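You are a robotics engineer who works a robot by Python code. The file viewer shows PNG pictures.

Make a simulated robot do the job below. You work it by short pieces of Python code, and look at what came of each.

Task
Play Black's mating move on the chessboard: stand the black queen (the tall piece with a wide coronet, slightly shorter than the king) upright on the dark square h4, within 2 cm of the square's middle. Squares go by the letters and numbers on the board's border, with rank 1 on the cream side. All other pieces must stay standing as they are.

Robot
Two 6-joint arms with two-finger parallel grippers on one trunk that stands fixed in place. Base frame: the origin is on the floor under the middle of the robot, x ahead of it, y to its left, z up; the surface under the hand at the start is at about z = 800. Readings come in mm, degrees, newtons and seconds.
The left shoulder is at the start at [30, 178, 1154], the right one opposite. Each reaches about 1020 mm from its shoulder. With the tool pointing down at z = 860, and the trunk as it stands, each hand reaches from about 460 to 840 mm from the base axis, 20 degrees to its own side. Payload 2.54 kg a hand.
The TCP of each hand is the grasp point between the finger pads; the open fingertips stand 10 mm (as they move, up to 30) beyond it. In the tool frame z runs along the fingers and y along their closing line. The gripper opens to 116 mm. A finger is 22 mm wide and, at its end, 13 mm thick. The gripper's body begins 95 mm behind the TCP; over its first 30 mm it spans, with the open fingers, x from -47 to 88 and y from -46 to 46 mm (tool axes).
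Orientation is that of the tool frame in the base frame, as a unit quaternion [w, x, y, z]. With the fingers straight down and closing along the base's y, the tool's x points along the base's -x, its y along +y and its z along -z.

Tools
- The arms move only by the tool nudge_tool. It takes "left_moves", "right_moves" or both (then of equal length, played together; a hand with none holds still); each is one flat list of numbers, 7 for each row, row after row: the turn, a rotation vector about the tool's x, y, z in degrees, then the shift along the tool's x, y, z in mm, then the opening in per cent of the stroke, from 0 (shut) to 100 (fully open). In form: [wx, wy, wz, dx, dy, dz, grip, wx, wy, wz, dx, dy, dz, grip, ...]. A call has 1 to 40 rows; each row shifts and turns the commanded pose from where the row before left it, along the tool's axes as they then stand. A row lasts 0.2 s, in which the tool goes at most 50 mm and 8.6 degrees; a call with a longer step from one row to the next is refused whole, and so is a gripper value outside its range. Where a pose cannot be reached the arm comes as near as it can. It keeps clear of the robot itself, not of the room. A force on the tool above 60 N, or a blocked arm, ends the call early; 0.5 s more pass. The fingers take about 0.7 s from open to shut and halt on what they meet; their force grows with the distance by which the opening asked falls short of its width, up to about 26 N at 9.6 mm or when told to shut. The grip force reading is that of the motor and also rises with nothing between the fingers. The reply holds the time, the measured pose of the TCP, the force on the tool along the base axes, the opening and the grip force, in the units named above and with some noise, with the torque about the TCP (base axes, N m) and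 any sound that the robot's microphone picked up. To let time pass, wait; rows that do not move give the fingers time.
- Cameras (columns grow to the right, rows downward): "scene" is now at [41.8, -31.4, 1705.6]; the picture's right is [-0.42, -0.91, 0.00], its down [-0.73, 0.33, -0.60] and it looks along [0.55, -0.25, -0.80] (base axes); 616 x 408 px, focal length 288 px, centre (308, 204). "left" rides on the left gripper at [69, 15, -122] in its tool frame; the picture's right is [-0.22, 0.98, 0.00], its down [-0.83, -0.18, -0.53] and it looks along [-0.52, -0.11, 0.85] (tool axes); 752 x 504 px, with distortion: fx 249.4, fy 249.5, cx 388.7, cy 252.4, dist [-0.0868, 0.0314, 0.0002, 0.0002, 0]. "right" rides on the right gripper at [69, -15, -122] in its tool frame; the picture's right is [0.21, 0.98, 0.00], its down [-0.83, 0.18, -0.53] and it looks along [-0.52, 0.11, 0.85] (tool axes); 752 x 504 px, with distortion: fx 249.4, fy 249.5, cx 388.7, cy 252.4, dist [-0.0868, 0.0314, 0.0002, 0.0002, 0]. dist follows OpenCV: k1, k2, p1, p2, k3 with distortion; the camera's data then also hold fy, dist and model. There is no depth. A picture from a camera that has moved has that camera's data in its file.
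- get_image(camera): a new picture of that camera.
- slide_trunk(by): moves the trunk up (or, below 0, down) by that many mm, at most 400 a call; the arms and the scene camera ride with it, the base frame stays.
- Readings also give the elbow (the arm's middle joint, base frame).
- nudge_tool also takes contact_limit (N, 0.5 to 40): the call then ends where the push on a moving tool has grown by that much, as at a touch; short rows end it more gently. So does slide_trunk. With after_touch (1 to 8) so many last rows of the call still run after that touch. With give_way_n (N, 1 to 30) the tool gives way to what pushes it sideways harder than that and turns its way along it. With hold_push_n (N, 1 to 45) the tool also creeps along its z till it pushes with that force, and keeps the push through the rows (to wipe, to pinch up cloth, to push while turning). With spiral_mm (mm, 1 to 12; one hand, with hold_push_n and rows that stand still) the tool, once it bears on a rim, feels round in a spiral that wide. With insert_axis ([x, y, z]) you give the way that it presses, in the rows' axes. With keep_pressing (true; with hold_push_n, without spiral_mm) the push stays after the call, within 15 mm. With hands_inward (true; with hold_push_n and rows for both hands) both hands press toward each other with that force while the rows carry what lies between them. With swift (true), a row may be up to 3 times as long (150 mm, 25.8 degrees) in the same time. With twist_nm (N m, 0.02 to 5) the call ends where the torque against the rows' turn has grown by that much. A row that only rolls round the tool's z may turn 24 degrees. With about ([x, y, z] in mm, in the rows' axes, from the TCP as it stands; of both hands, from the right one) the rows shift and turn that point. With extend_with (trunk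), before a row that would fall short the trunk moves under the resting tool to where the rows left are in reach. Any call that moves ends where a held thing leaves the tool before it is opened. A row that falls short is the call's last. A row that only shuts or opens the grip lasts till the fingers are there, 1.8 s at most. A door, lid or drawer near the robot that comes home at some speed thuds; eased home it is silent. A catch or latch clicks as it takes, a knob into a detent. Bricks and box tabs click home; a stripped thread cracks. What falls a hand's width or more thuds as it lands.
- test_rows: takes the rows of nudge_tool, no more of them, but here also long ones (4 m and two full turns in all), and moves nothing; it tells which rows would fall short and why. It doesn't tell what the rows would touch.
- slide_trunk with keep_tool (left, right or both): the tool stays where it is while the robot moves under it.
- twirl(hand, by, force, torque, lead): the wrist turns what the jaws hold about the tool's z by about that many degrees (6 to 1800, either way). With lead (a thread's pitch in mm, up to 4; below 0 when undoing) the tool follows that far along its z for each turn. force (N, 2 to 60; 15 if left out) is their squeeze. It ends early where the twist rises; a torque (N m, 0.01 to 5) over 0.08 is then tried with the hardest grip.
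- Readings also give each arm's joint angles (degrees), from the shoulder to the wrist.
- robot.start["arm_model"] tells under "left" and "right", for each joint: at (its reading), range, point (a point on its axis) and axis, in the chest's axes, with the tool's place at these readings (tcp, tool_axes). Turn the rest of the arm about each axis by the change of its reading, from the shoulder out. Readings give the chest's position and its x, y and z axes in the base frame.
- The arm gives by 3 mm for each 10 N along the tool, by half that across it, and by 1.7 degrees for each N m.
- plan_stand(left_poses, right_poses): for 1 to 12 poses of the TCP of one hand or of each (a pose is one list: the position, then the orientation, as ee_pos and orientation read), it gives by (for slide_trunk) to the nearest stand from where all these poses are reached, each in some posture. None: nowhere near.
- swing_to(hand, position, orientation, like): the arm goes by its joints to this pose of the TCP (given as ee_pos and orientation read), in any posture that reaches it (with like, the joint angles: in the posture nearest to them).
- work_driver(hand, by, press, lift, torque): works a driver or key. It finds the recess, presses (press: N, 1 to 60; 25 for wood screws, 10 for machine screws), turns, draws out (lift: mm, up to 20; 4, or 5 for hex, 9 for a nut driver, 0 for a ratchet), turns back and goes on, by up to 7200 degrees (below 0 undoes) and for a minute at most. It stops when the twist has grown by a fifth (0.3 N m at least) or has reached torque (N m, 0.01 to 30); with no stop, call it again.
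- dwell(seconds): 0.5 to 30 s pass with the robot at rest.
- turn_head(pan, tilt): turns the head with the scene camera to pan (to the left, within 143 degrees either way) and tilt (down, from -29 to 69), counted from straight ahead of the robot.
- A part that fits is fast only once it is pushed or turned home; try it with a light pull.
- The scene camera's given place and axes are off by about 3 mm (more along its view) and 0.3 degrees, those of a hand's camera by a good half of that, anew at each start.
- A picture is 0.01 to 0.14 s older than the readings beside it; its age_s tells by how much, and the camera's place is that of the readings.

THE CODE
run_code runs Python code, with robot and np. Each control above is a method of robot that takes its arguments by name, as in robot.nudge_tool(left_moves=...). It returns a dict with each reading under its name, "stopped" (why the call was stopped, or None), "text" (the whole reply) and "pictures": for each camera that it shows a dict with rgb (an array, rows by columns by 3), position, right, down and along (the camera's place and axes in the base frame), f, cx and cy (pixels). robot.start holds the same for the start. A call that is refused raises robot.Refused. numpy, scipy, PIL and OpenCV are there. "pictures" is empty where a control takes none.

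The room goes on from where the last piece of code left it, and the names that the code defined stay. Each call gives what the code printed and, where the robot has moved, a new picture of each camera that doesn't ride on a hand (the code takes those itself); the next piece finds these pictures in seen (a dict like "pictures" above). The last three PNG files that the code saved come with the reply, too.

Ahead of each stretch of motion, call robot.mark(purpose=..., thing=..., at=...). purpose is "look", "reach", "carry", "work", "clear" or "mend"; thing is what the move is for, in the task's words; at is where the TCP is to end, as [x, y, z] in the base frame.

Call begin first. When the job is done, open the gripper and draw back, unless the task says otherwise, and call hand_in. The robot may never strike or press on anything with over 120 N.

Request:
begin()

```text
The code runs in /workdir/runs/start0.
time_s: 0.0
left_ee_pos: [537.5, 210.1, 1070.3]
left_orientation: [-0.001, -0.001, 1.0, 0.0]
left_ft_force: [-0.2, 0.1, 0.1]
left_moment: [0.0, -0.02, -0.01]
left_width: 116.0
left_gripper_force: 0.0
left_joint angles: [3.6, 20.6, 0.0, 120.6, 0.0, 89.9, -3.6]
left_elbow: [153.3, 185.6, 1484.2]
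right_ee_pos: [444.9, -286.9, 1029.7]
right_orientation: [-0.001, 0.0, 1.0, 0.0]
right_ft_force: [-0.4, 0.3, 0.1]
right_moment: [0.0, -0.01, -0.02]
right_width: 116.0
right_gripper_force: 0.1
right_joint angles: [14.8, 13.8, 0.0, 132.2, 0.0, 89.9, -14.8]
right_elbow: [111.9, -198.4, 1496.3]
trunk travel left (down, up): [-202.0, 338.0]
chest position: [2.1, 0.5, 1152.9]
chest axes: [[1.0, -0.0002, -0.0026], [0.0002, 1.0, 0.0002], [0.0026, -0.0002, 1.0]]
head pan, tilt: [-24.7, 52.9]
at 0 s; pictures: scene
```

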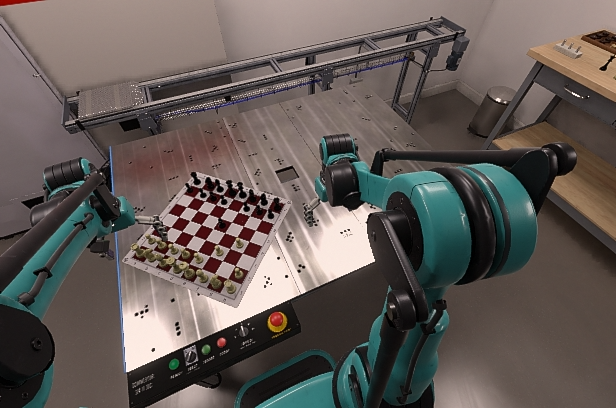

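```python
from PIL import Image
import cv2
print(robot.start.keys())
pics={}
for c in ['scene','left','right']:
    r=robot.get_image(camera=c)
    p=r['pictures'][c]; pics[c]=p
    print(c,{k:v for k,v in p.items() if k!='rgb'})
Image.fromarray(pics['scene']['rgb']).crop((110,150,310,320)).resize((1200,1020),Image.BICUBIC).save('s.png')
Image.fromarray(pics['left']['rgb']).resize((1504,1008),Image.BICUBIC).save('l.png')
Image.fromarray(pics['right']['rgb']).resize((1504,1008),Image.BICUBIC).save('r.png')
print(robot.start['arm_model'])
```

```text
dict_keys(['stopped', 'text', 'time_s', 'left_ee_pos', 'left_orientation', 'left_ft_force', 'left_moment', 'left_width', 'left_gripper_force', 'left_joint angles', 'left_elbow', 'right_ee_pos', 'right_orientation', 'right_ft_force', 'right_moment', 'right_width', 'right_gripper_force', 'right_joint angles', 'right_elbow', 'trunk travel left (down, up)', 'chest position', 'chest axes', 'head pan, tilt', 'pictures', 'arm_model'])
scene {'position': array([  41.8,  -31.4, 1705.6]), 'right': array([-4.182e-01, -9.084e-01,  9.000e-04]), 'down': array([-0.7264,  0.3338, -0.6008]), 'along': array([ 0.5454, -0.2519, -0.7994]), 'f': 287.9, 'cx': 308.0, 'cy': 204.0, 'age_s': 0.028}
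left {'position': array([ 468.1,  225.5, 1193.2]), 'right': array([ 2.149e-01,  9.766e-01, -8.000e-04]), 'down': array([ 0.8264, -0.1814,  0.533 ]), 'along': array([ 0.5203, -0.1152, -0.8461]), 'f': 249.4, 'cx': 388.7, 'cy': 252.4, 'fy': 249.5, 'dist': array([-0.0868,  0.0314,  0.0002,  0.0002,  0.    ]), 'model': 'radial', 'age_s': 0.031}
right {'position': array([ 375.8, -301.7, 1151.8]), 'right': array([-2.133e-01,  9.770e-01,  9.000e-04]), 'down': array([0.8263, 0.1799, 0.5336]), 'along': array([ 0.5212,  0.1146, -0.8457]), 'f': 249.4, 'cx': 388.7, 'cy': 252.4, 'fy': 249.5, 'dist': array([-0.0868,  0.0314,  0.0002,  0.0002,  0.    ]), 'model': 'radial', 'age_s': 0.026}
{'left': {'at': [3.59, 20.57, 0.0, 120.64, 0.01, 89.9, -3.61], 'range': [[-129.0, 129.0], [-52.0, 84.0], [0.0, 0.0], [28.0, 167.0], [-164.0, 164.0], [-115.0, 115.0], [-172.0, 172.0]], 'point': [[27.4, 178.3, -162.4], [27.0, 178.4, 1.4], [63.9, 180.7, 100.8], [150.1, 186.2, 332.7], [430.8, 203.8, 167.1], [530.6, 210.0, 167.4], [530.9, 210.0, 102.4]], 'axis': [[-0.0026, 0.0002, 1.0], [0.0, 0.0, 0.0], [0.0, 0.0, 0.0], [0.0, 0.0, 0.0], [-0.998, -0.0627, -0.0026], [-0.0627, 0.998, -0.0005], [-0.0043, 0.0002, 1.0]], 'slides': [False, False, False, False, False, False, False], 'tcp': [531.7, 210.0, -77.6], 'tool_axes': [[-1.0, 0.0003, -0.0043], [0.0003, 1.0, -0.0002], [0.0043, -0.0002, -1.0]]}, 'right': {'at': [14.78, 13.79, 0.0, 132.2, 0.02, 89.91, -14.77], 'range': [[-129.0, 129.0], [-52.0, 84.0], [0.0, 0.0], [28.0, 167.0], [-164.0, 164.0], [-115.0, 115.0], [-172.0, 172.0]], 'point': [[27.4, -177.9, -162.3], [27.0, -177.9, 1.4], [51.2, -184.3, 104.5], [107.6, -199.3, 345.0], [342.0, -261.1, 126.4], [438.7, -286.6, 126.7], [438.9, -286.6, 61.7]], 'axis': [[0.0026, -0.0002, -1.0], [0.0, 0.0, 0.0], [0.0, 0.0,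 0.0], [0.0, 0.0, 0.0], [0.9669, -0.2551, 0.0026], [0.2551, 0.9669, 0.0008], [0.0043, -0.0003, -1.0]], 'slides': [False, False, False, False, False, False, False], 'tcp': [439.7, -286.7, -118.3], 'tool_axes': [[-1.0, 0.0002, -0.0043], [0.0002, 1.0, -0.0003], [0.0043, -0.0003, -1.0]]}}
at 0 s; pictures: s.png, l.png, r.png
```

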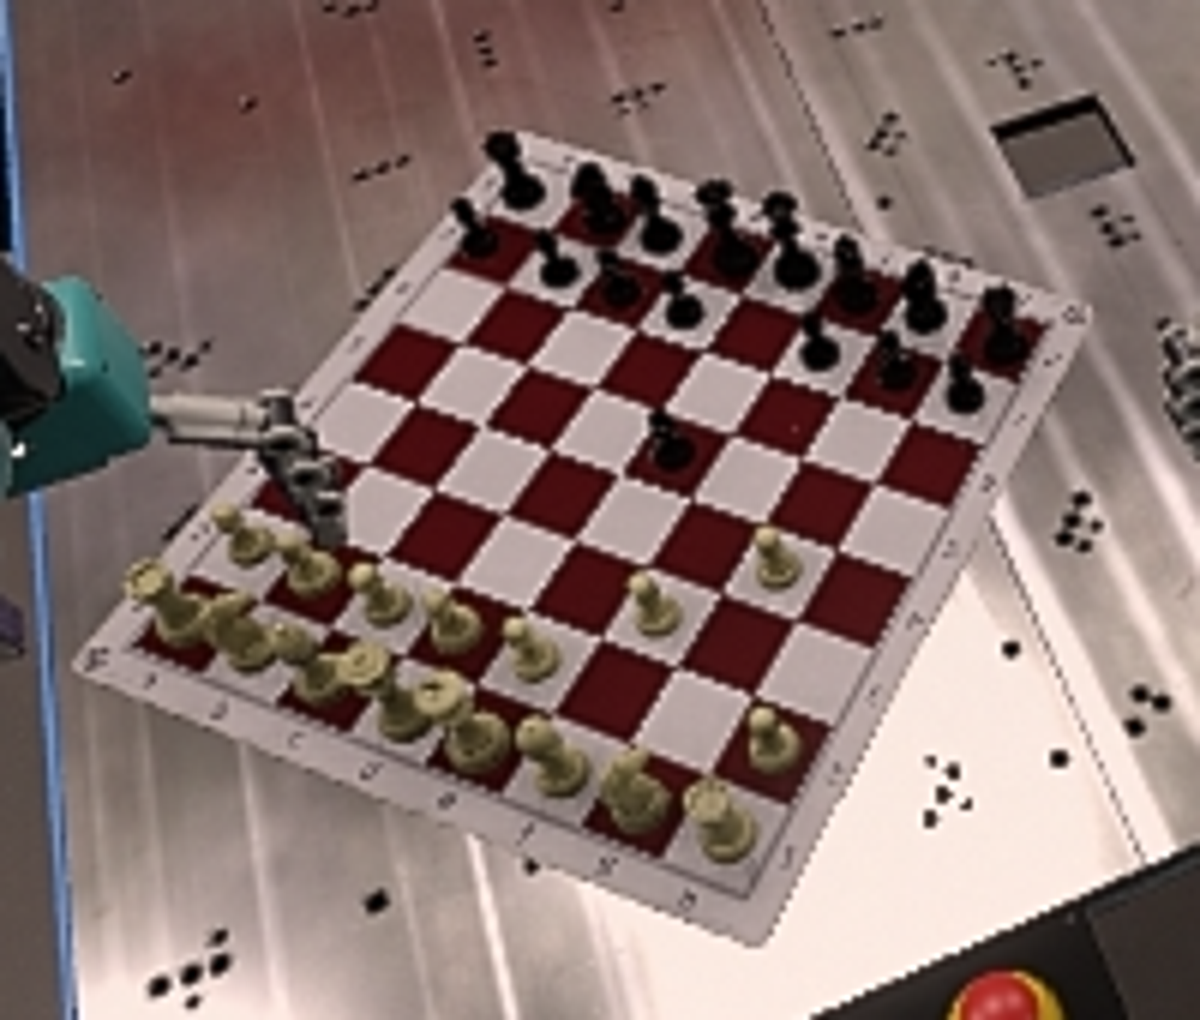

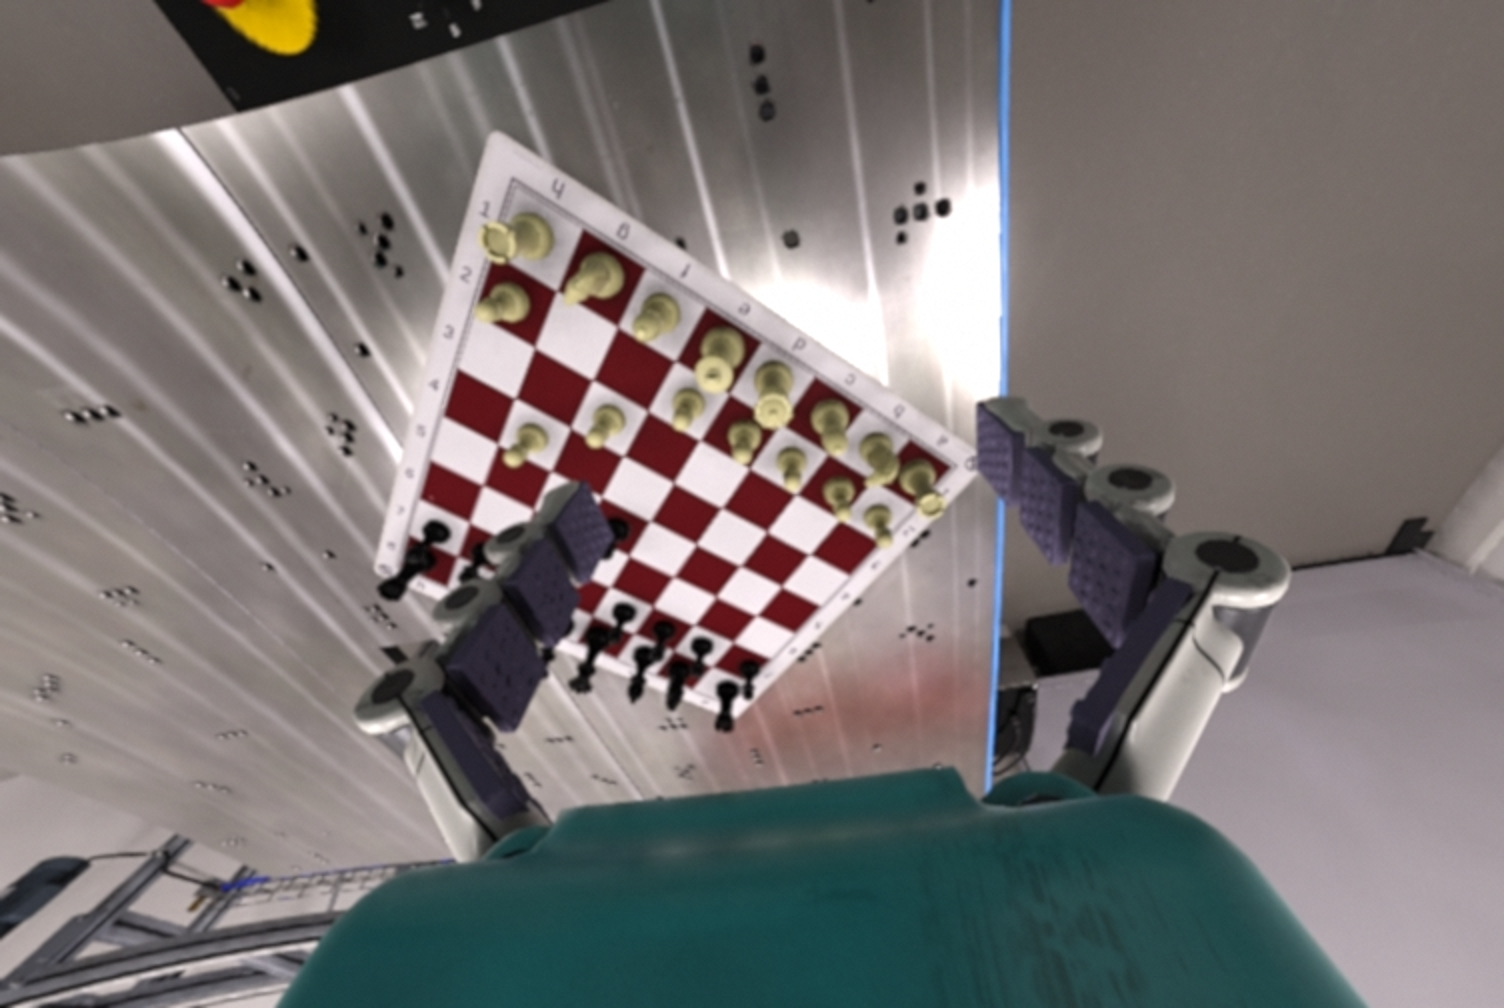

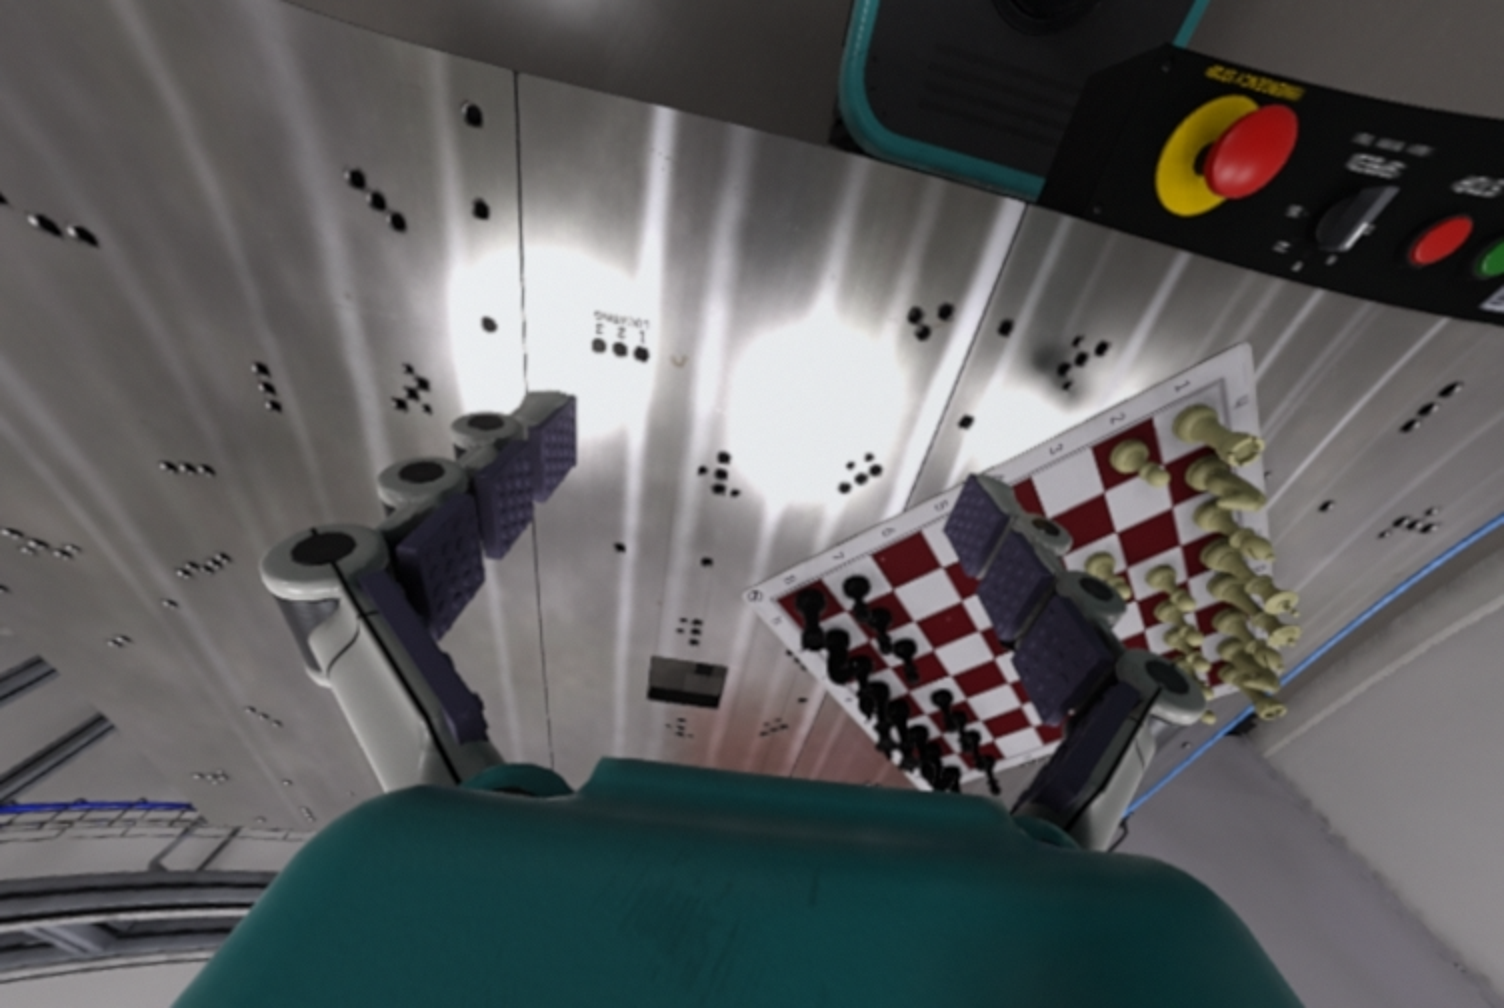

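```python
from scipy.optimize import least_squares
from scipy.spatial.transform import Rotation as Rot
def Kd(p):
    return np.array([[p['f'],0,p['cx']],[0,p.get('fy',p['f']),p['cy']],[0,0,1.]]), np.array(p.get('dist',np.zeros(5)),float)
def Rc(p): return np.array([p['right'],p['down'],p['along']],float)
def proj(p,X):
    X=np.atleast_2d(X).astype(float); K,d=Kd(p)
    c=(X-p['position'])@Rc(p).T
    return cv2.projectPoints(c,np.zeros(3),np.zeros(3),K,d)[0][:,0]
def ray(p,uv):
    K,d=Kd(p)
    n=cv2.undistortPointsIter(np.array(uv,float).reshape(-1,1,2),K,d,None,None,(3,100,1e-9))[:,0]
    r=np.c_[n,np.ones(len(n))]@Rc(p)
    return r/np.linalg.norm(r,axis=1)[:,None]
def onz(p,uv,z):
    r=ray(p,uv); return p['position']+r*((z-p['position'][2])/r[:,2])[:,None]
def avg(c,n=8):
    ps=[robot.get_image(camera=c)['pictures'][c] for _ in range(n)]
    p=dict(ps[0]); p['rgbf']=np.mean([q['rgb'].astype(float) for q in ps],0); p['rgb']=p['rgbf'].round().astype(np.uint8)
    for k in ['position','right','down','along']: p[k]=np.mean([q[k] for q in ps],0)
    return p
P0={c:avg(c) for c in ['scene','left','right']}
sc=np.array([[130,648],[745,890],[1047,325],[525,160]])/6+[110,150]-0.5
W=onz(P0['scene'],sc,802);print(W)
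print(onz(P0['left'],np.array([[950,465],[515,183]])/2,802))
def bw(q,uv,h=0):
    uv=np.atleast_2d(uv)-4.0; x,y,z,th,s=q[:5]
    eu=np.array([np.cos(th),np.sin(th),0]); ev=np.array([-np.sin(th),np.cos(th),0])
    return np.array([x,y,z+h])+s*(uv[:,:1]*eu+uv[:,1:]*ev)
d=W[1]-W[0]
q=np.r_[W.mean(0),np.arctan2(d[1],d[0]),np.linalg.norm(d)/8];print(q)
G=np.array([[i,j] for i in range(1,8) for j in range(1,8)],float)
def zoom(p,box,k,pts=None,name='z.png',gam=1.0,labels=None):
    im=p.get('rgbf',p['rgb'].astype(float))
    im=(255*(im/255)**gam).astype(np.uint8)
    a=np.array(Image.fromarray(im).crop(box).resize(((box[2]-box[0])*k,(box[3]-box[1])*k),Image.BICUBIC))
    if pts is not None:
        for i,t in enumerate(pts):
            c=tuple(int(round(v)) for v in (np.array(t)+0.5-box[:2])*k)
            cv2.circle(a,c,2,(0,255,0),-1)
            if labels is not None: cv2.putText(a,str(labels[i]),(c[0]+4,c[1]),0,0.4,(0,255,255),1)
    Image.fromarray(a).save(name)
zoom(P0['scene'],(110,150,310,320),6,proj(P0['scene'],bw(q,G)),'s.png')
zoom(P0['left'],(170,50,510,380),4,proj(P0['left'],bw(q,G)),'l.png')
zoom(P0['right'],(360,160,660,410),4,proj(P0['right'],bw(q,G)),'r.png')
```

```text
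[[ 703.22534724  333.45542892  802.        ]
 [ 419.98414194   51.59798119  802.        ]
 [ 699.15894778 -231.12946032  802.        ]
 [ 988.2857386    49.08771914  802.        ]]
[[700.70705719 331.48107898 802.        ]
 [416.62859532  52.96481036 802.        ]]
[702.66354389  50.75291723 802.          -2.35864319  49.94828595]
at 0 s; pictures: s.png, l.png, r.png
```

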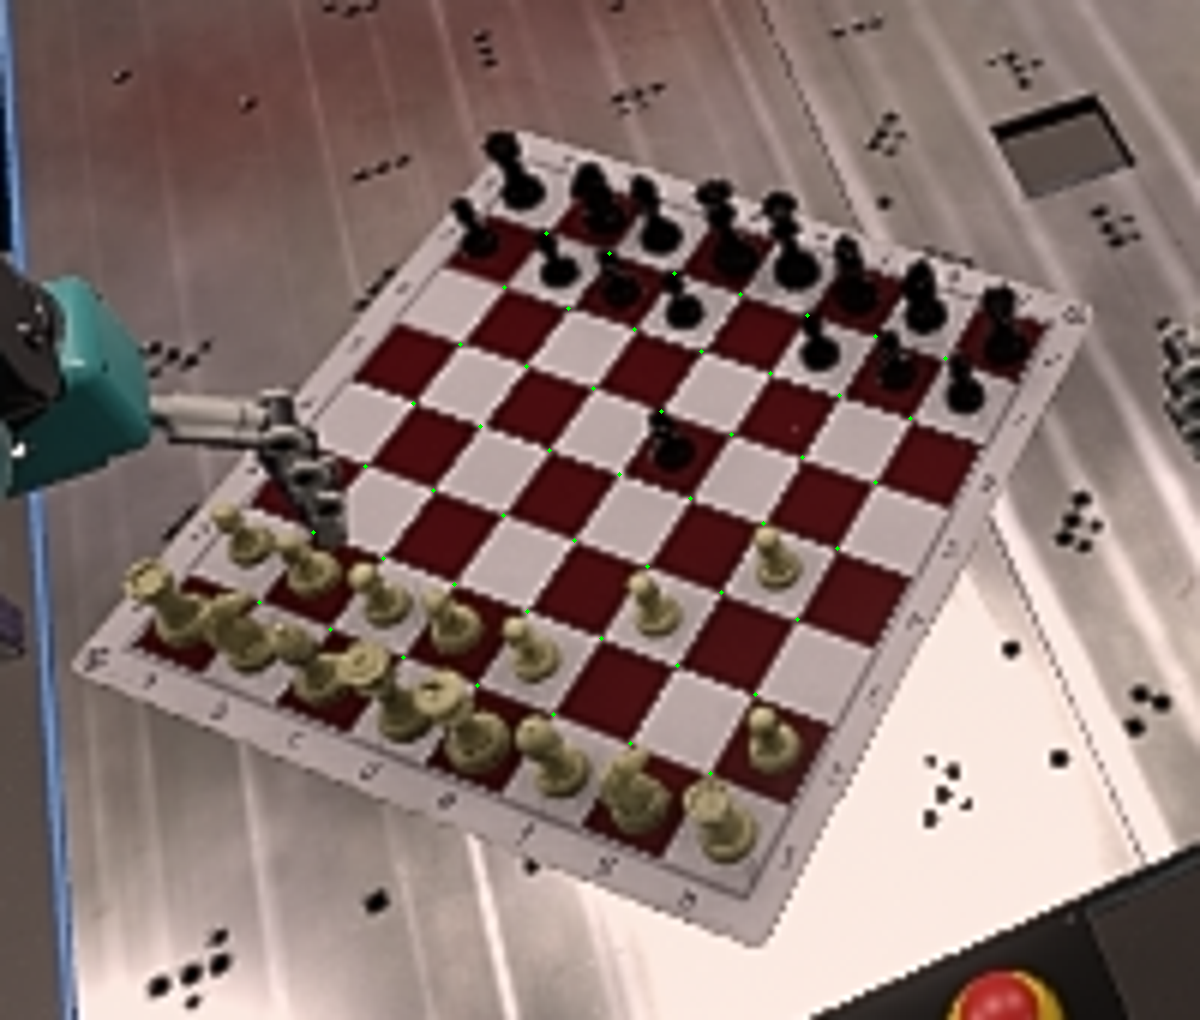

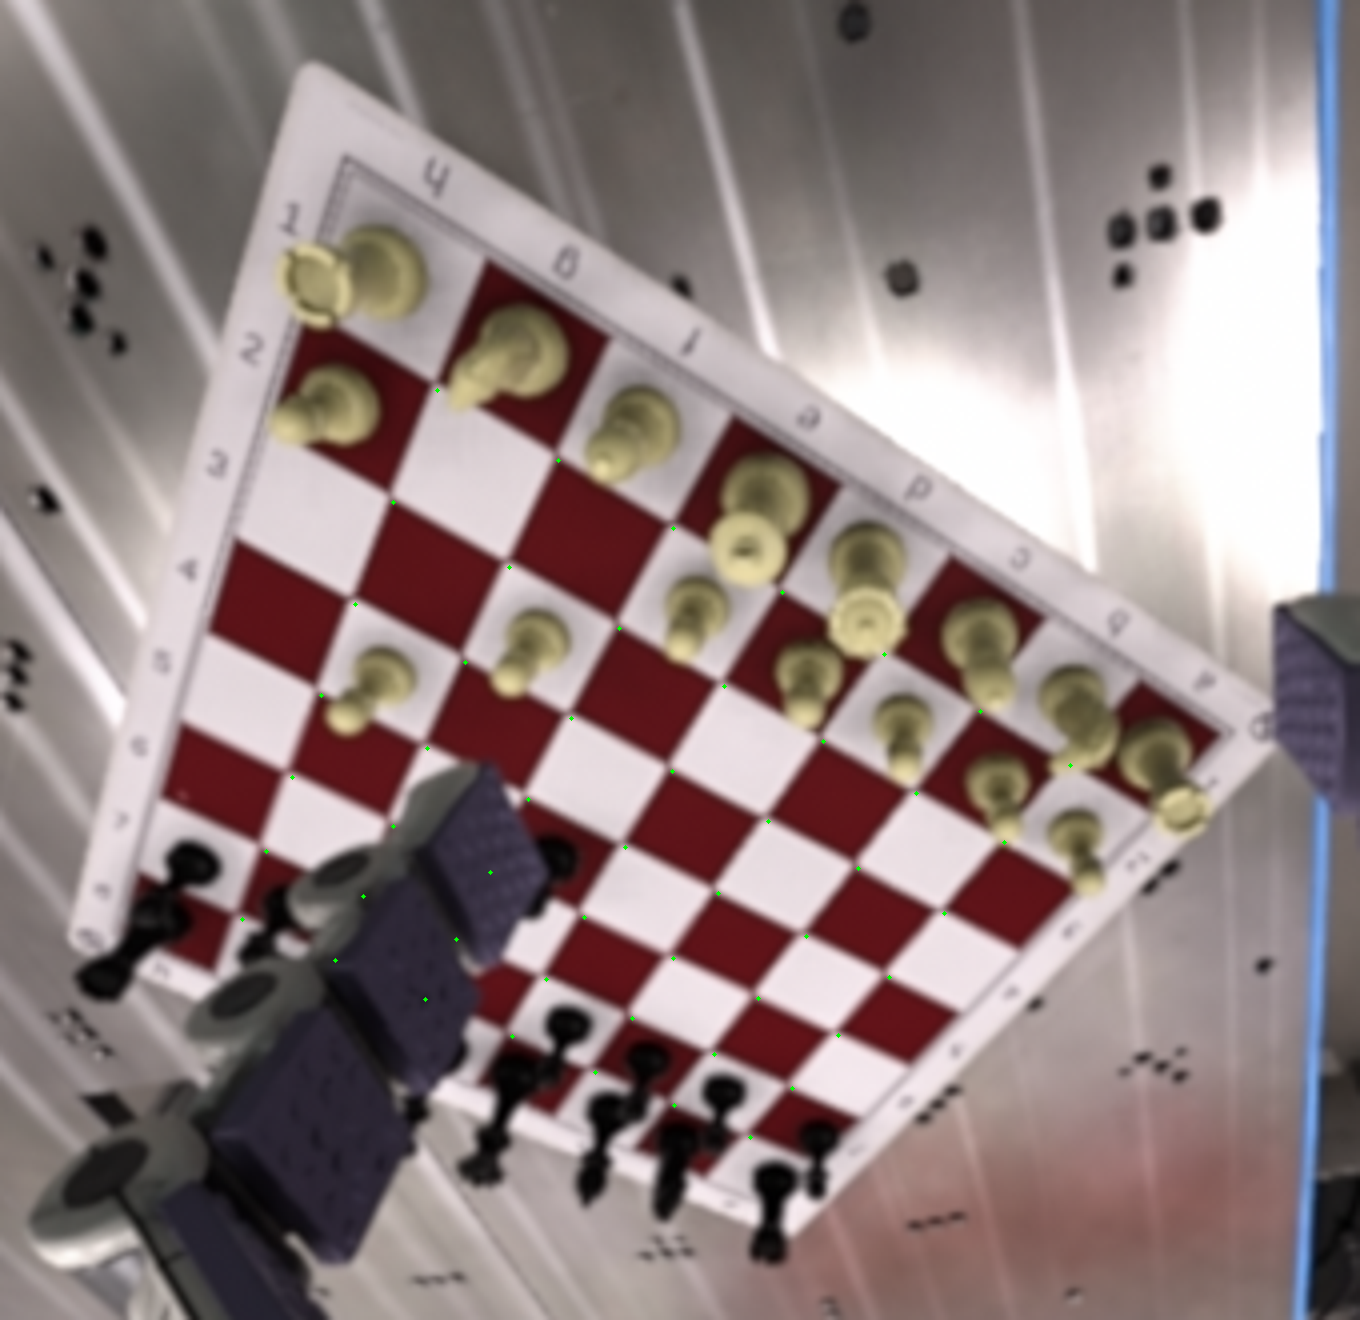

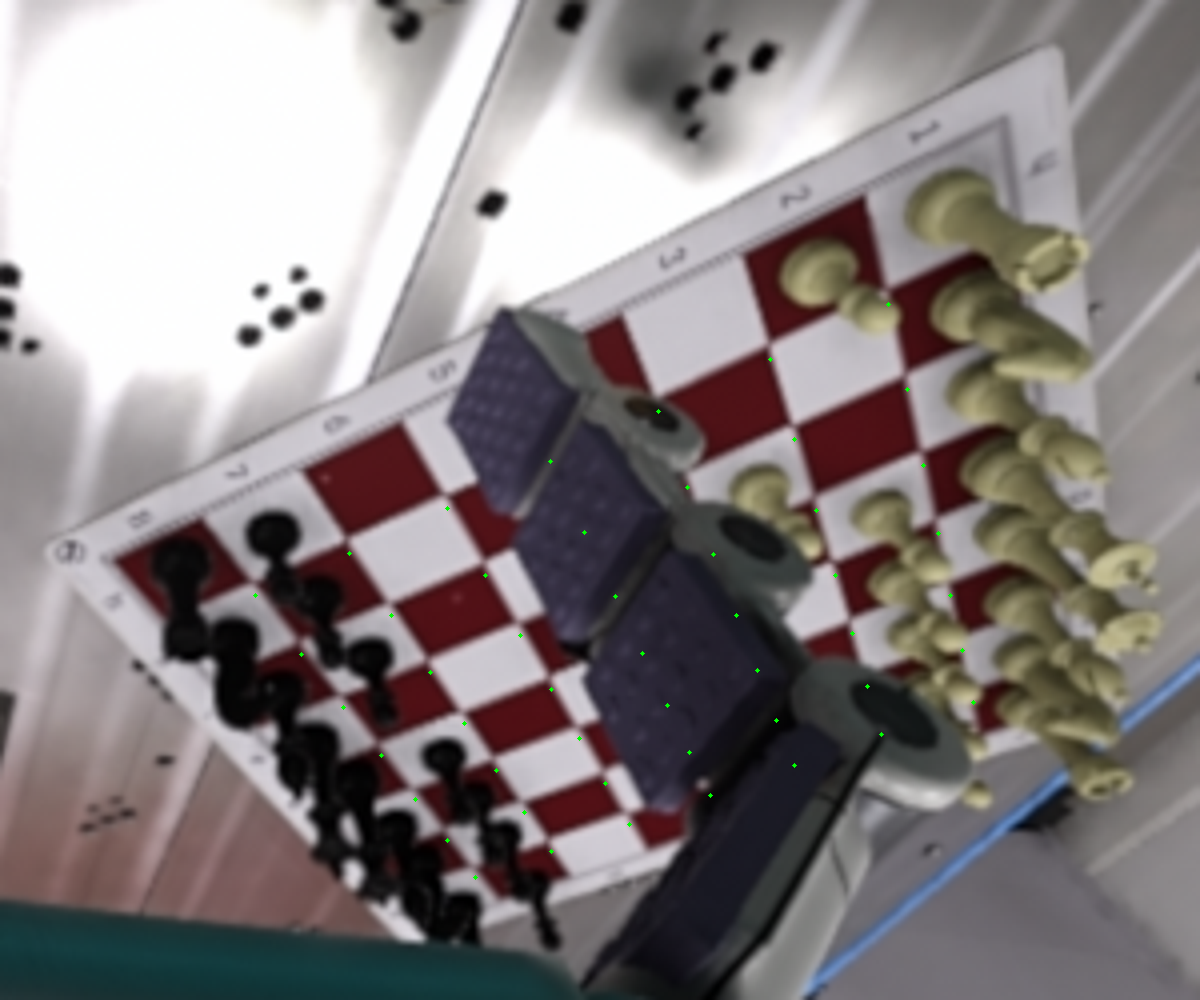

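```python
def corners(p,q,off=(0,0),win=3,maxd=4.5,thr=0.55):
    im=p.get('rgbf',p['rgb'].astype(float)); g=im[:,:,1].astype(np.float32)
    out=[]
    H,Wd=g.shape
    for uv in G:
        c=proj(p,bw(q,uv))[0]-0.5+off
        if not(10<c[0]<Wd-10 and 10<c[1]<H-10): continue
        if ((bw(q,uv)[0]-p['position'])@p['along'])<30: continue
        r=cv2.cornerSubPix(g,np.array([[c]],np.float32),(win,win),(-1,-1),(3,50,1e-3))[0,0]
        if np.linalg.norm(r-c)>maxd: continue
        ok=True; dk=[];lt=[]
        for rad in (0.14,0.25):
          for a in np.radians([30,60,120,150,210,240,300,330]):
            o=rad*np.array([np.cos(a),np.sin(a)])*1.3
            t=proj(p,bw(q,uv+o))[0]-0.5+off+(r-c)
            if not(0<t[0]<Wd-1 and 0<t[1]<H-1): ok=False;break
            col=im[int(round(t[1])),int(round(t[0]))]
            (dk if int(np.floor(uv+o).sum())%2==0 else lt).append(col)
        if not ok: continue
        dk=np.array(dk);lt=np.array(lt)
        if dk[:,1].max()<thr*lt[:,1].min() and (dk[:,0]-dk[:,1]).min()>25 and (lt[:,2]/lt[:,1]).min()>0.88: out.append((uv,r+0.5))
    return np.array([o[0] for o in out]),np.array([o[1] for o in out])
C={'scene':corners(P0['scene'],q,(0.5,0.5)),'left':corners(P0['left'],q,(0.5,-0.5)),'right':corners(P0['right'],q,(0,-2.5))}
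for c in C: print(c,len(C[c][0]))
def res(q,cs): return np.concatenate([(proj(P0[c],bw(q,C[c][0]))-C[c][1]).ravel() for c in cs])
for cs in (['scene','left','right'],['left','right'],['scene','left']):
    s=least_squares(res,q,args=(cs,));print(cs,s.x.round(3),np.std(s.fun))
for c in C:
    s=least_squares(lambda x:res(np.r_[x,50.],[c]),q[:4]);print(c,s.x.round(3),np.std(s.fun))
def pert(p,e):
    p=dict(p); R=Rot.from_rotvec(np.radians(e[3:])@Rc(p)); p['position']=p['position']+e[:3]@Rc(p)
    for k in ['right','down','along']: p[k]=R.apply(p[k])
    return p
sg={'scene':np.array([3,3,5,.3,.3,.3]),'left':np.array([1.7,1.7,2.5,.17,.17,.17]),'right':np.array([1.7,1.7,2.5,.17,.17,.17])}
def res2(x):
    o=[]
    for i,c in enumerate(C):
        e=x[5+6*i:11+6*i]
        o+= [(proj(pert(P0[c],e),bw(x,C[c][0]))-C[c][1]).ravel()/0.2, e/sg[c]]
    return np.concatenate(o)
s=least_squares(res2,np.r_[q,np.zeros(18)]);print(s.x.round(2),np.std(s.fun)); print(np.sqrt(np.diag(np.linalg.inv(s.jac.T@s.jac)))[:5])
q1=s.x[:5]; E={c:s.x[5+6*i:11+6*i] for i,c in enumerate(C)}
PP={c:pert(P0[c],E[c]) for c in C}
print('d8',bw(q1,[3.5,7.5]),'h4',bw(q1,[7.5,3.5]))
hs=np.arange(0,101,10)
ax=np.vstack([bw(q1,uv,h) for uv in ([3.5,7.5],[4.5,7.5],[2.5,7.5],[3.5,.5],[4.5,.5]) for h in hs])
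zoom(PP['scene'],(200,165,270,215),18,proj(PP['scene'],ax)-.5,'s.png',0.6)
zoom(PP['left'],(260,295,350,360),14,proj(PP['left'],ax)-.5,'l.png',0.6)
zoom(PP['right'],(580,245,665,345),12,proj(PP['right'],ax)-.5,'r.png')
```

```text
scene 27
left 27
right 14
['scene', 'left', 'right'] [701.165  49.657 799.757  -2.366  50.139] 0.47494130434049936
['left', 'right'] [701.24   49.776 799.879  -2.366  50.166] 0.6064995118022996
['scene', 'left'] [702.465  49.149 799.184  -2.365  50.23 ] 0.18296848185132653
scene [700.639  49.171 799.424  -2.366] 0.13146047596128002
left [701.364  50.192 801.798  -2.364] 0.07991924142481048
right [698.69   50.152 798.932  -2.359] 0.08698160744410145
[ 7.0112e+02  5.0680e+01  7.9977e+02 -2.3600e+00  5.0080e+01 -1.7000e-01
 -1.1400e+00 -1.8800e+00 -1.0000e-02 -5.0000e-02 -1.2000e-01 -2.7000e-01
 -1.0800e+00  4.2000e-01  4.0000e-02  1.1000e-01 -0.0000e+00 -4.0000e-02
  7.7000e-01  1.6000e-01 -6.0000e-02  3.0000e-02  2.2000e-01] 0.4868481171949614
[1.93974328e+00 1.41123124e+00 2.39887715e+00 1.97341756e-03
 2.09412244e-01]
d8 [[842.00617541 -56.56978888 799.76788256]] h4 [[558.70129806 -54.53914074 799.76788256]]
at 0 s; pictures: s.png, l.png, r.png
```

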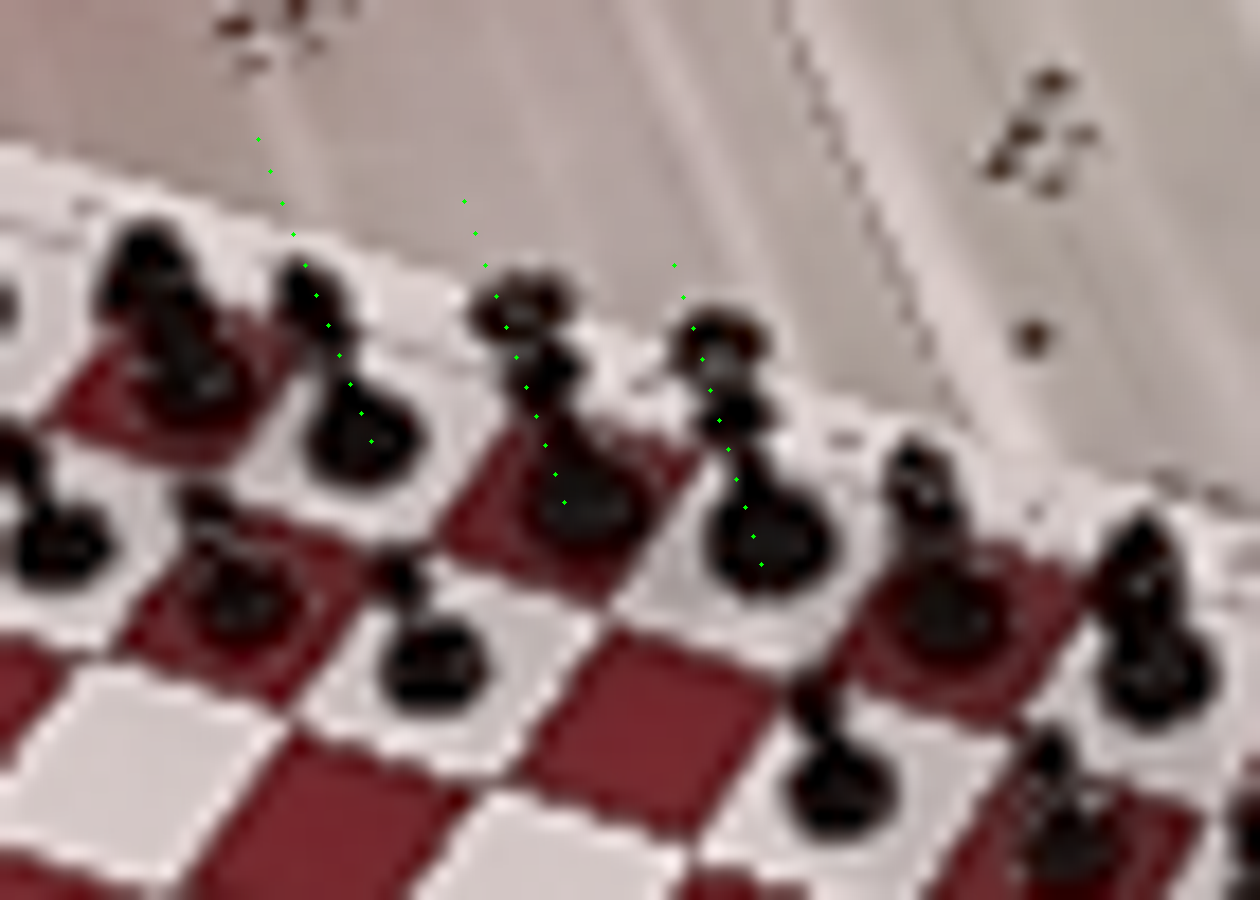

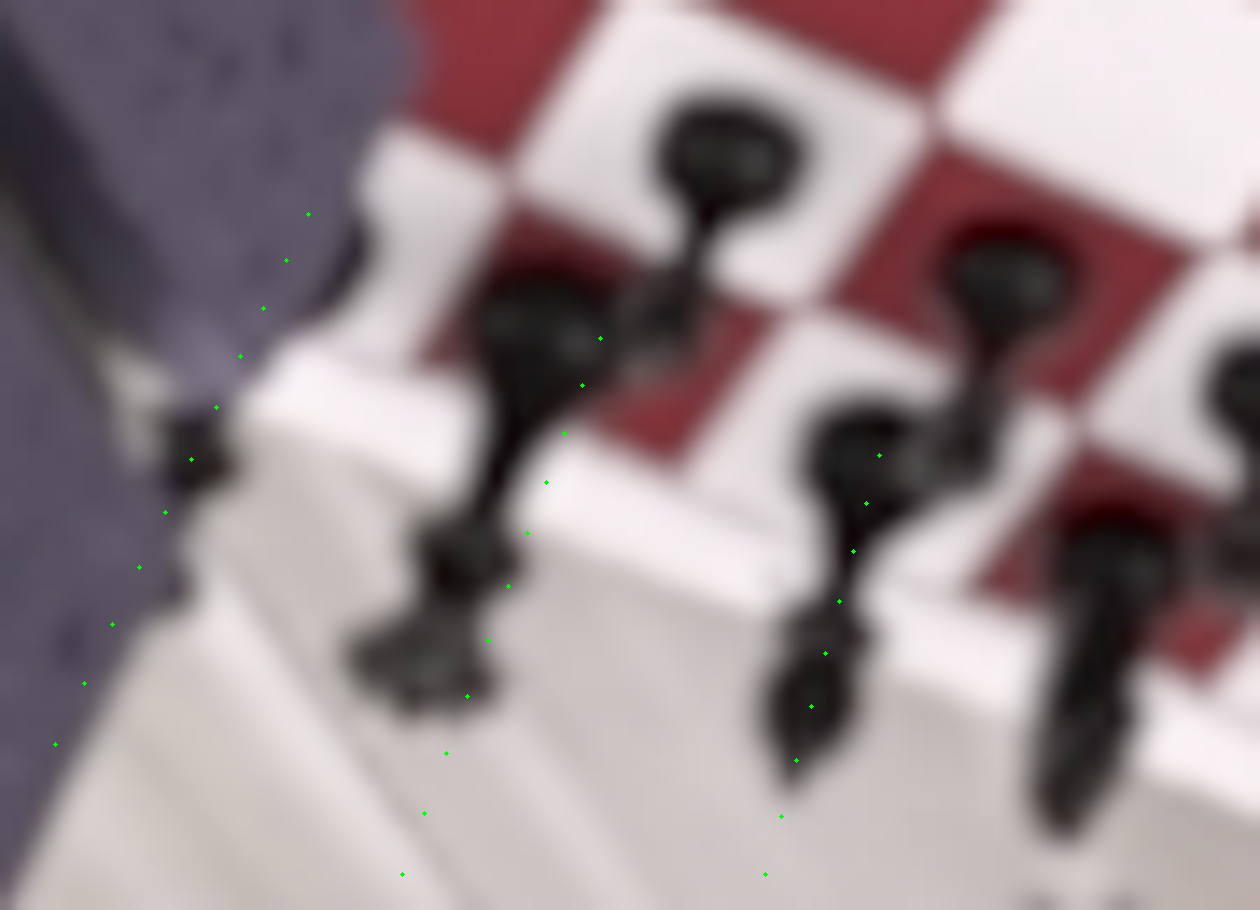

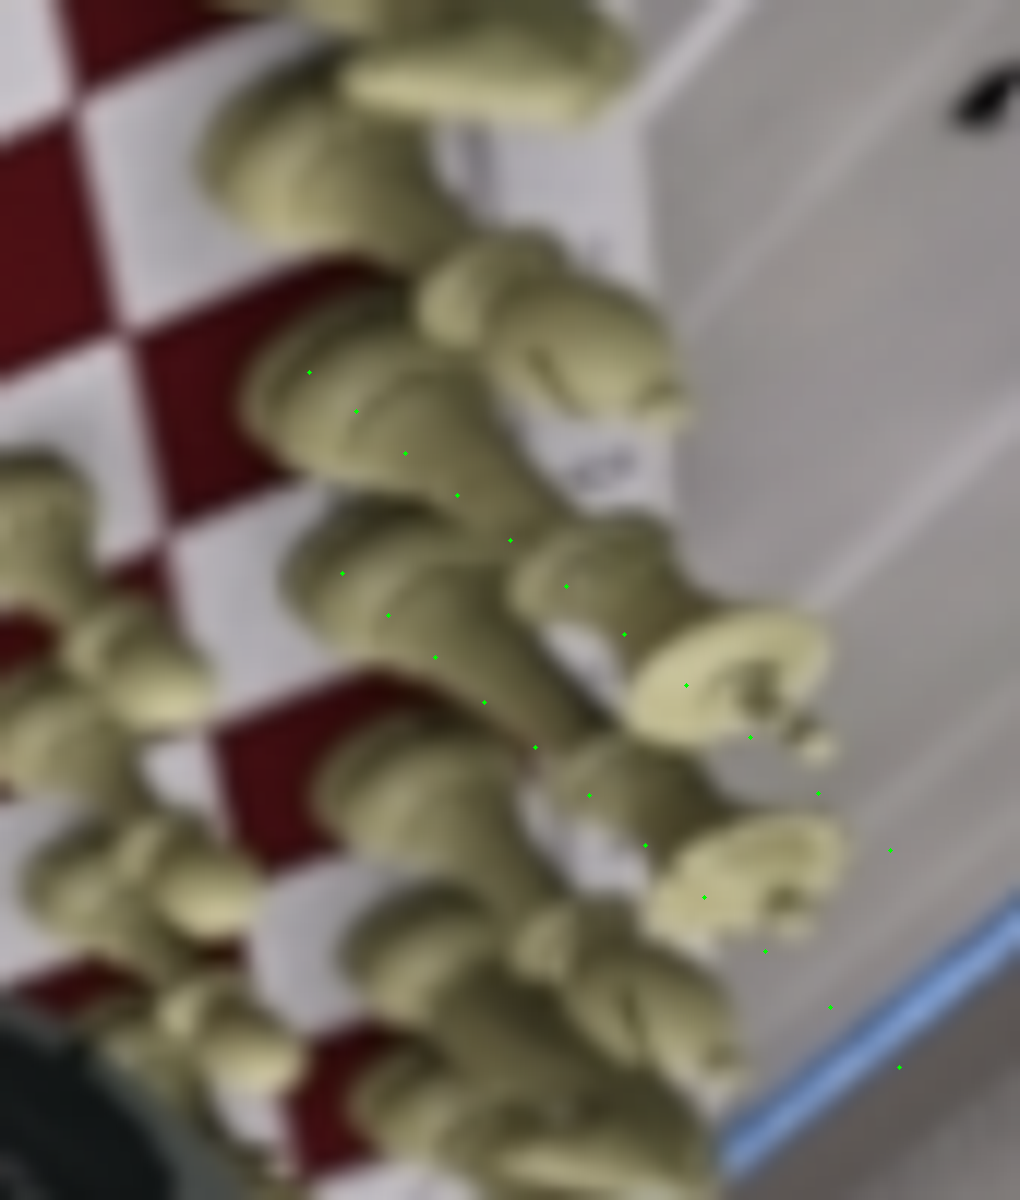

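```python
def tri(obs):
    A=np.zeros((3,3));b=np.zeros(3)
    for p,uv in obs:
        r=ray(p,uv)[0];M=np.eye(3)-np.outer(r,r);A+=M;b+=M@p['position']
    X=np.linalg.solve(A,b)
    return X.round(1),[np.round(proj(p,X)[0]-uv,2) for p,uv in obs]
S=lambda a,b:np.array([a,b])/18+[200,165]; L=lambda a,b:np.array([a,b])/14+[260,295]
print('coronet',tri([(PP['scene'],S(522,305)),(PP['left'],L(420,668))]))
print('collar',tri([(PP['scene'],S(540,372)),(PP['left'],L(467,555))]))
print('base',tri([(PP['scene'],S(587,505)),(PP['left'],L(545,335))]))
print('king',onz(PP['scene'],S(770,542),806),onz(PP['scene'],S(718,345),870))
def Rt(yaw,tilt):
    R0=Rot.from_matrix(np.diag([-1.,1,-1]))
    return Rot.from_euler('z',yaw,degrees=True)*Rot.from_euler('y',-tilt,degrees=True)*R0
def quat(R): x,y,z,w=R.as_quat(); return [w,x,y,z]
def fromq(o): return Rot.from_quat([o[1],o[2],o[3],o[0]])
print(Rt(40,20).as_matrix().round(2))
for yaw,tilt in [(45,0),(40,10),(40,15),(40,20),(30,15),(30,20),(40,25)]:
    R=Rt(yaw,tilt)
    poses=[[*p,*quat(R)] for p in ([837,-67,878],[837,-67,985],[555,-58,878],[555,-58,960])]
    try: print(yaw,tilt,robot.plan_stand(right_poses=poses)['text'])
    except Exception as e: print(yaw,tilt,e)
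```

```text
coronet (array([836. , -61.1, 869.8]), [array([0.1, 0.2]), array([0.09, 0.39])])
collar (array([835.2, -60.2, 849.4]), [array([0.05, 0.12]), array([0.04, 0.22])])
base (array([833.8, -60.7, 805.8]), [array([-0.01, -0.01]), array([-0.01, -0.04])])
king [[806.24801375 -94.88804268 806.        ]] [[808.51279674 -96.00254716 870.        ]]
[[-0.72 -0.64  0.26]
 [-0.6   0.77  0.22]
 [-0.34  0.   -0.94]]
45 0 by: None
40 10 by: None
40 15 by: None
40 20 by: None
30 15 by: None
30 20 by: None
40 25 by: 0.0
at 0 s; pictures: scene
```

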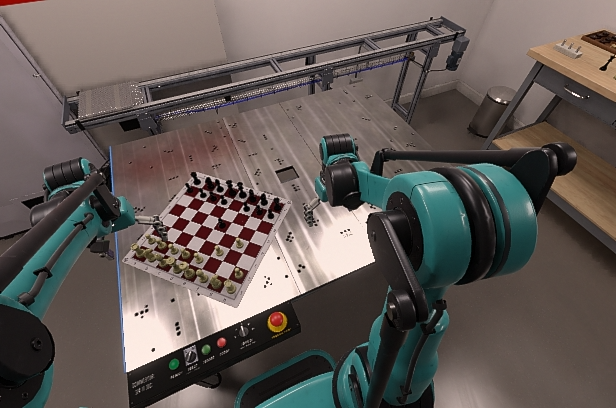

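```python
def state():
    r=robot.get_image(camera='right'); return np.array(r['right_ee_pos'],float),fromq(r['right_orientation']),r
def rows_from(p0,R0,wps):
    out=[]
    for p,R,g in wps:
        out+= [*np.degrees((R0.inv()*R).as_rotvec()),*R0.inv().apply(np.array(p,float)-p0),g]
        p0=np.array(p,float);R0=R
    return [float(v) for v in out]
p0,R0,_=state()
Q=np.array([835,-61,869.])
for yaw,tilt in [(40,20),(30,15),(30,20),(25,20),(35,22),(40,25),(35,25),(30,25)]:
    R=Rt(yaw,tilt); a=R.apply([0,0,1]); g=Q-12*a; h=g+[558.7-835,6.5,0]
    w=[(g-80*a,R,40),(g,R,40),(g+[0,0,40],R,40),(g+[0,0,70],R,40),(g+[0,0,100],R,40),(h+[0,0,100],R,40),(h,R,40),(h-100*a,R,40)]
    print(yaw,tilt,robot.test_rows(right_moves=rows_from(p0,R0,w))['text'])
```

```text
Traceback (most recent call last):
  File "code5", line 10, in <module>
    p0,R0,_=state()
            ~~~~~^^
  File "code5", line 3, in state
    r=robot.get_image(camera='right'); return np.array(r['right_ee_pos'],float),fromq(r['right_orientation']),r
                                                       ~^^^^^^^^^^^^^^^^
KeyError: 'right_ee_pos'
at 0 s; pictures: none, as the robot has not moved
```

```python
def st(r): return np.array(r['right_ee_pos'],float),fromq(r['right_orientation'])
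p0,R0=st(robot.start)
Q=np.array([835,-61,869.])
for yaw,tilt in [(40,20),(30,15),(30,20),(25,20),(35,22),(40,25),(35,25),(30,25)]:
    R=Rt(yaw,tilt); a=R.apply([0,0,1]); g=Q-12*a; h=g+[558.7-835,6.5,0]
    w=[(g-80*a,R,40),(g,R,40),(g+[0,0,40],R,40),(g+[0,0,70],R,40),(g+[0,0,100],R,40),(h+[0,0,100],R,40),(h,R,40),(h-100*a,R,40)]
    print(yaw,tilt,robot.test_rows(right_moves=rows_from(p0,R0,w))['text'])
```

```text
40 20 every row is in reach
30 15 every row is in reach
30 20 every row is in reach
25 20 every row is in reach
35 22 every row is in reach
40 25 every row is in reach
35 25 every row is in reach
30 25 every row is in reach
at 0 s; pictures: scene
```

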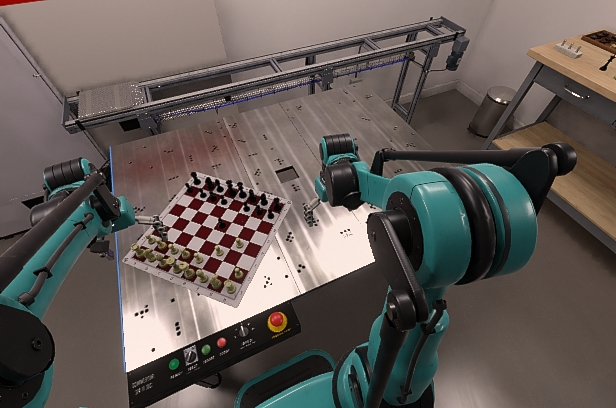

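```python
RG=Rt(35,20); a=RG.apply([0,0,1]); g=Q-12*a; pre=g-70*a
def ease(n): t=np.arange(1,n+1)/n; return t*t*(3-2*t)
def line(p0,R0,p1,R1,g0,g1,n):
    rv=(R0.inv()*R1).as_rotvec()
    return [(p0+(np.array(p1)-p0)*s,R0*Rot.from_rotvec(rv*s),g0+(g1-g0)*s) for s in ease(n)]
rows=rows_from(p0,R0,line(p0,R0,pre,RG,100,42,16))
robot.mark(purpose='reach',thing='black queen',at=[float(v) for v in pre])
r=robot.nudge_tool(right_moves=rows); print(r['text']); print(pre,quat(RG))
P1=avg('right')
zoom(P1,(0,0,752,504),2,proj(P1,np.vstack([bw(q1,G),Q]))-.5,'r.png',0.8)
c=proj(P1,Q)[0].astype(int);print(c)
box1=(c[0]-90,c[1]-80,c[0]+90,c[1]+100)
zoom(P1,box1,7,proj(P1,[[835,-61,z] for z in range(800,881,10)])-.5,'z.png',0.6)
```

```text
time_s: 4.5
left_ee_pos: [537.5, 210.4, 1070.1]
left_orientation: [-0.001, -0.001, 1.0, 0.0]
left_ft_force: [0.4, 0.1, -0.1]
left_moment: [-0.03, 0.03, 0.02]
left_width: 116.0
left_gripper_force: 0.1
left_joint angles: [3.6, 20.4, 0.0, 120.6, 0.0, 89.9, -3.6]
left_elbow: [155.0, 185.6, 1486.8]
right_ee_pos: [810.2, -76.2, 947.7]
right_orientation: [0.166, -0.298, 0.939, 0.052]
right_ft_force: [0.3, -0.1, -0.4]
right_moment: [0.0, 0.0, 0.0]
right_width: 48.8
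right_gripper_force: 0.0
right_joint angles: [-4.3, 62.2, 0.0, 114.7, 10.6, 72.7, -32.5]
right_elbow: [341.3, -154.4, 1319.7]
right joints allow a turn about the tool's z of: [200.0, -140.0]
trunk travel left (down, up): [-202.0, 338.0]
chest position: [4.4, 0.3, 1154.1]
chest axes: [[1.0, 0.0, -0.0036], [0.0, 1.0, -0.0003], [0.0036, 0.0003, 1.0]]
head pan, tilt: [-24.7, 52.9]
[812.02634703 -77.08632499 946.0547949 ] [np.float64(0.16561121050749117), np.float64(-0.2961374027275428), np.float64(0.9392278472760162), np.float64(0.052217014097794355)]
[386 194]
at 5 s; pictures: scene, r.png, z.png
```

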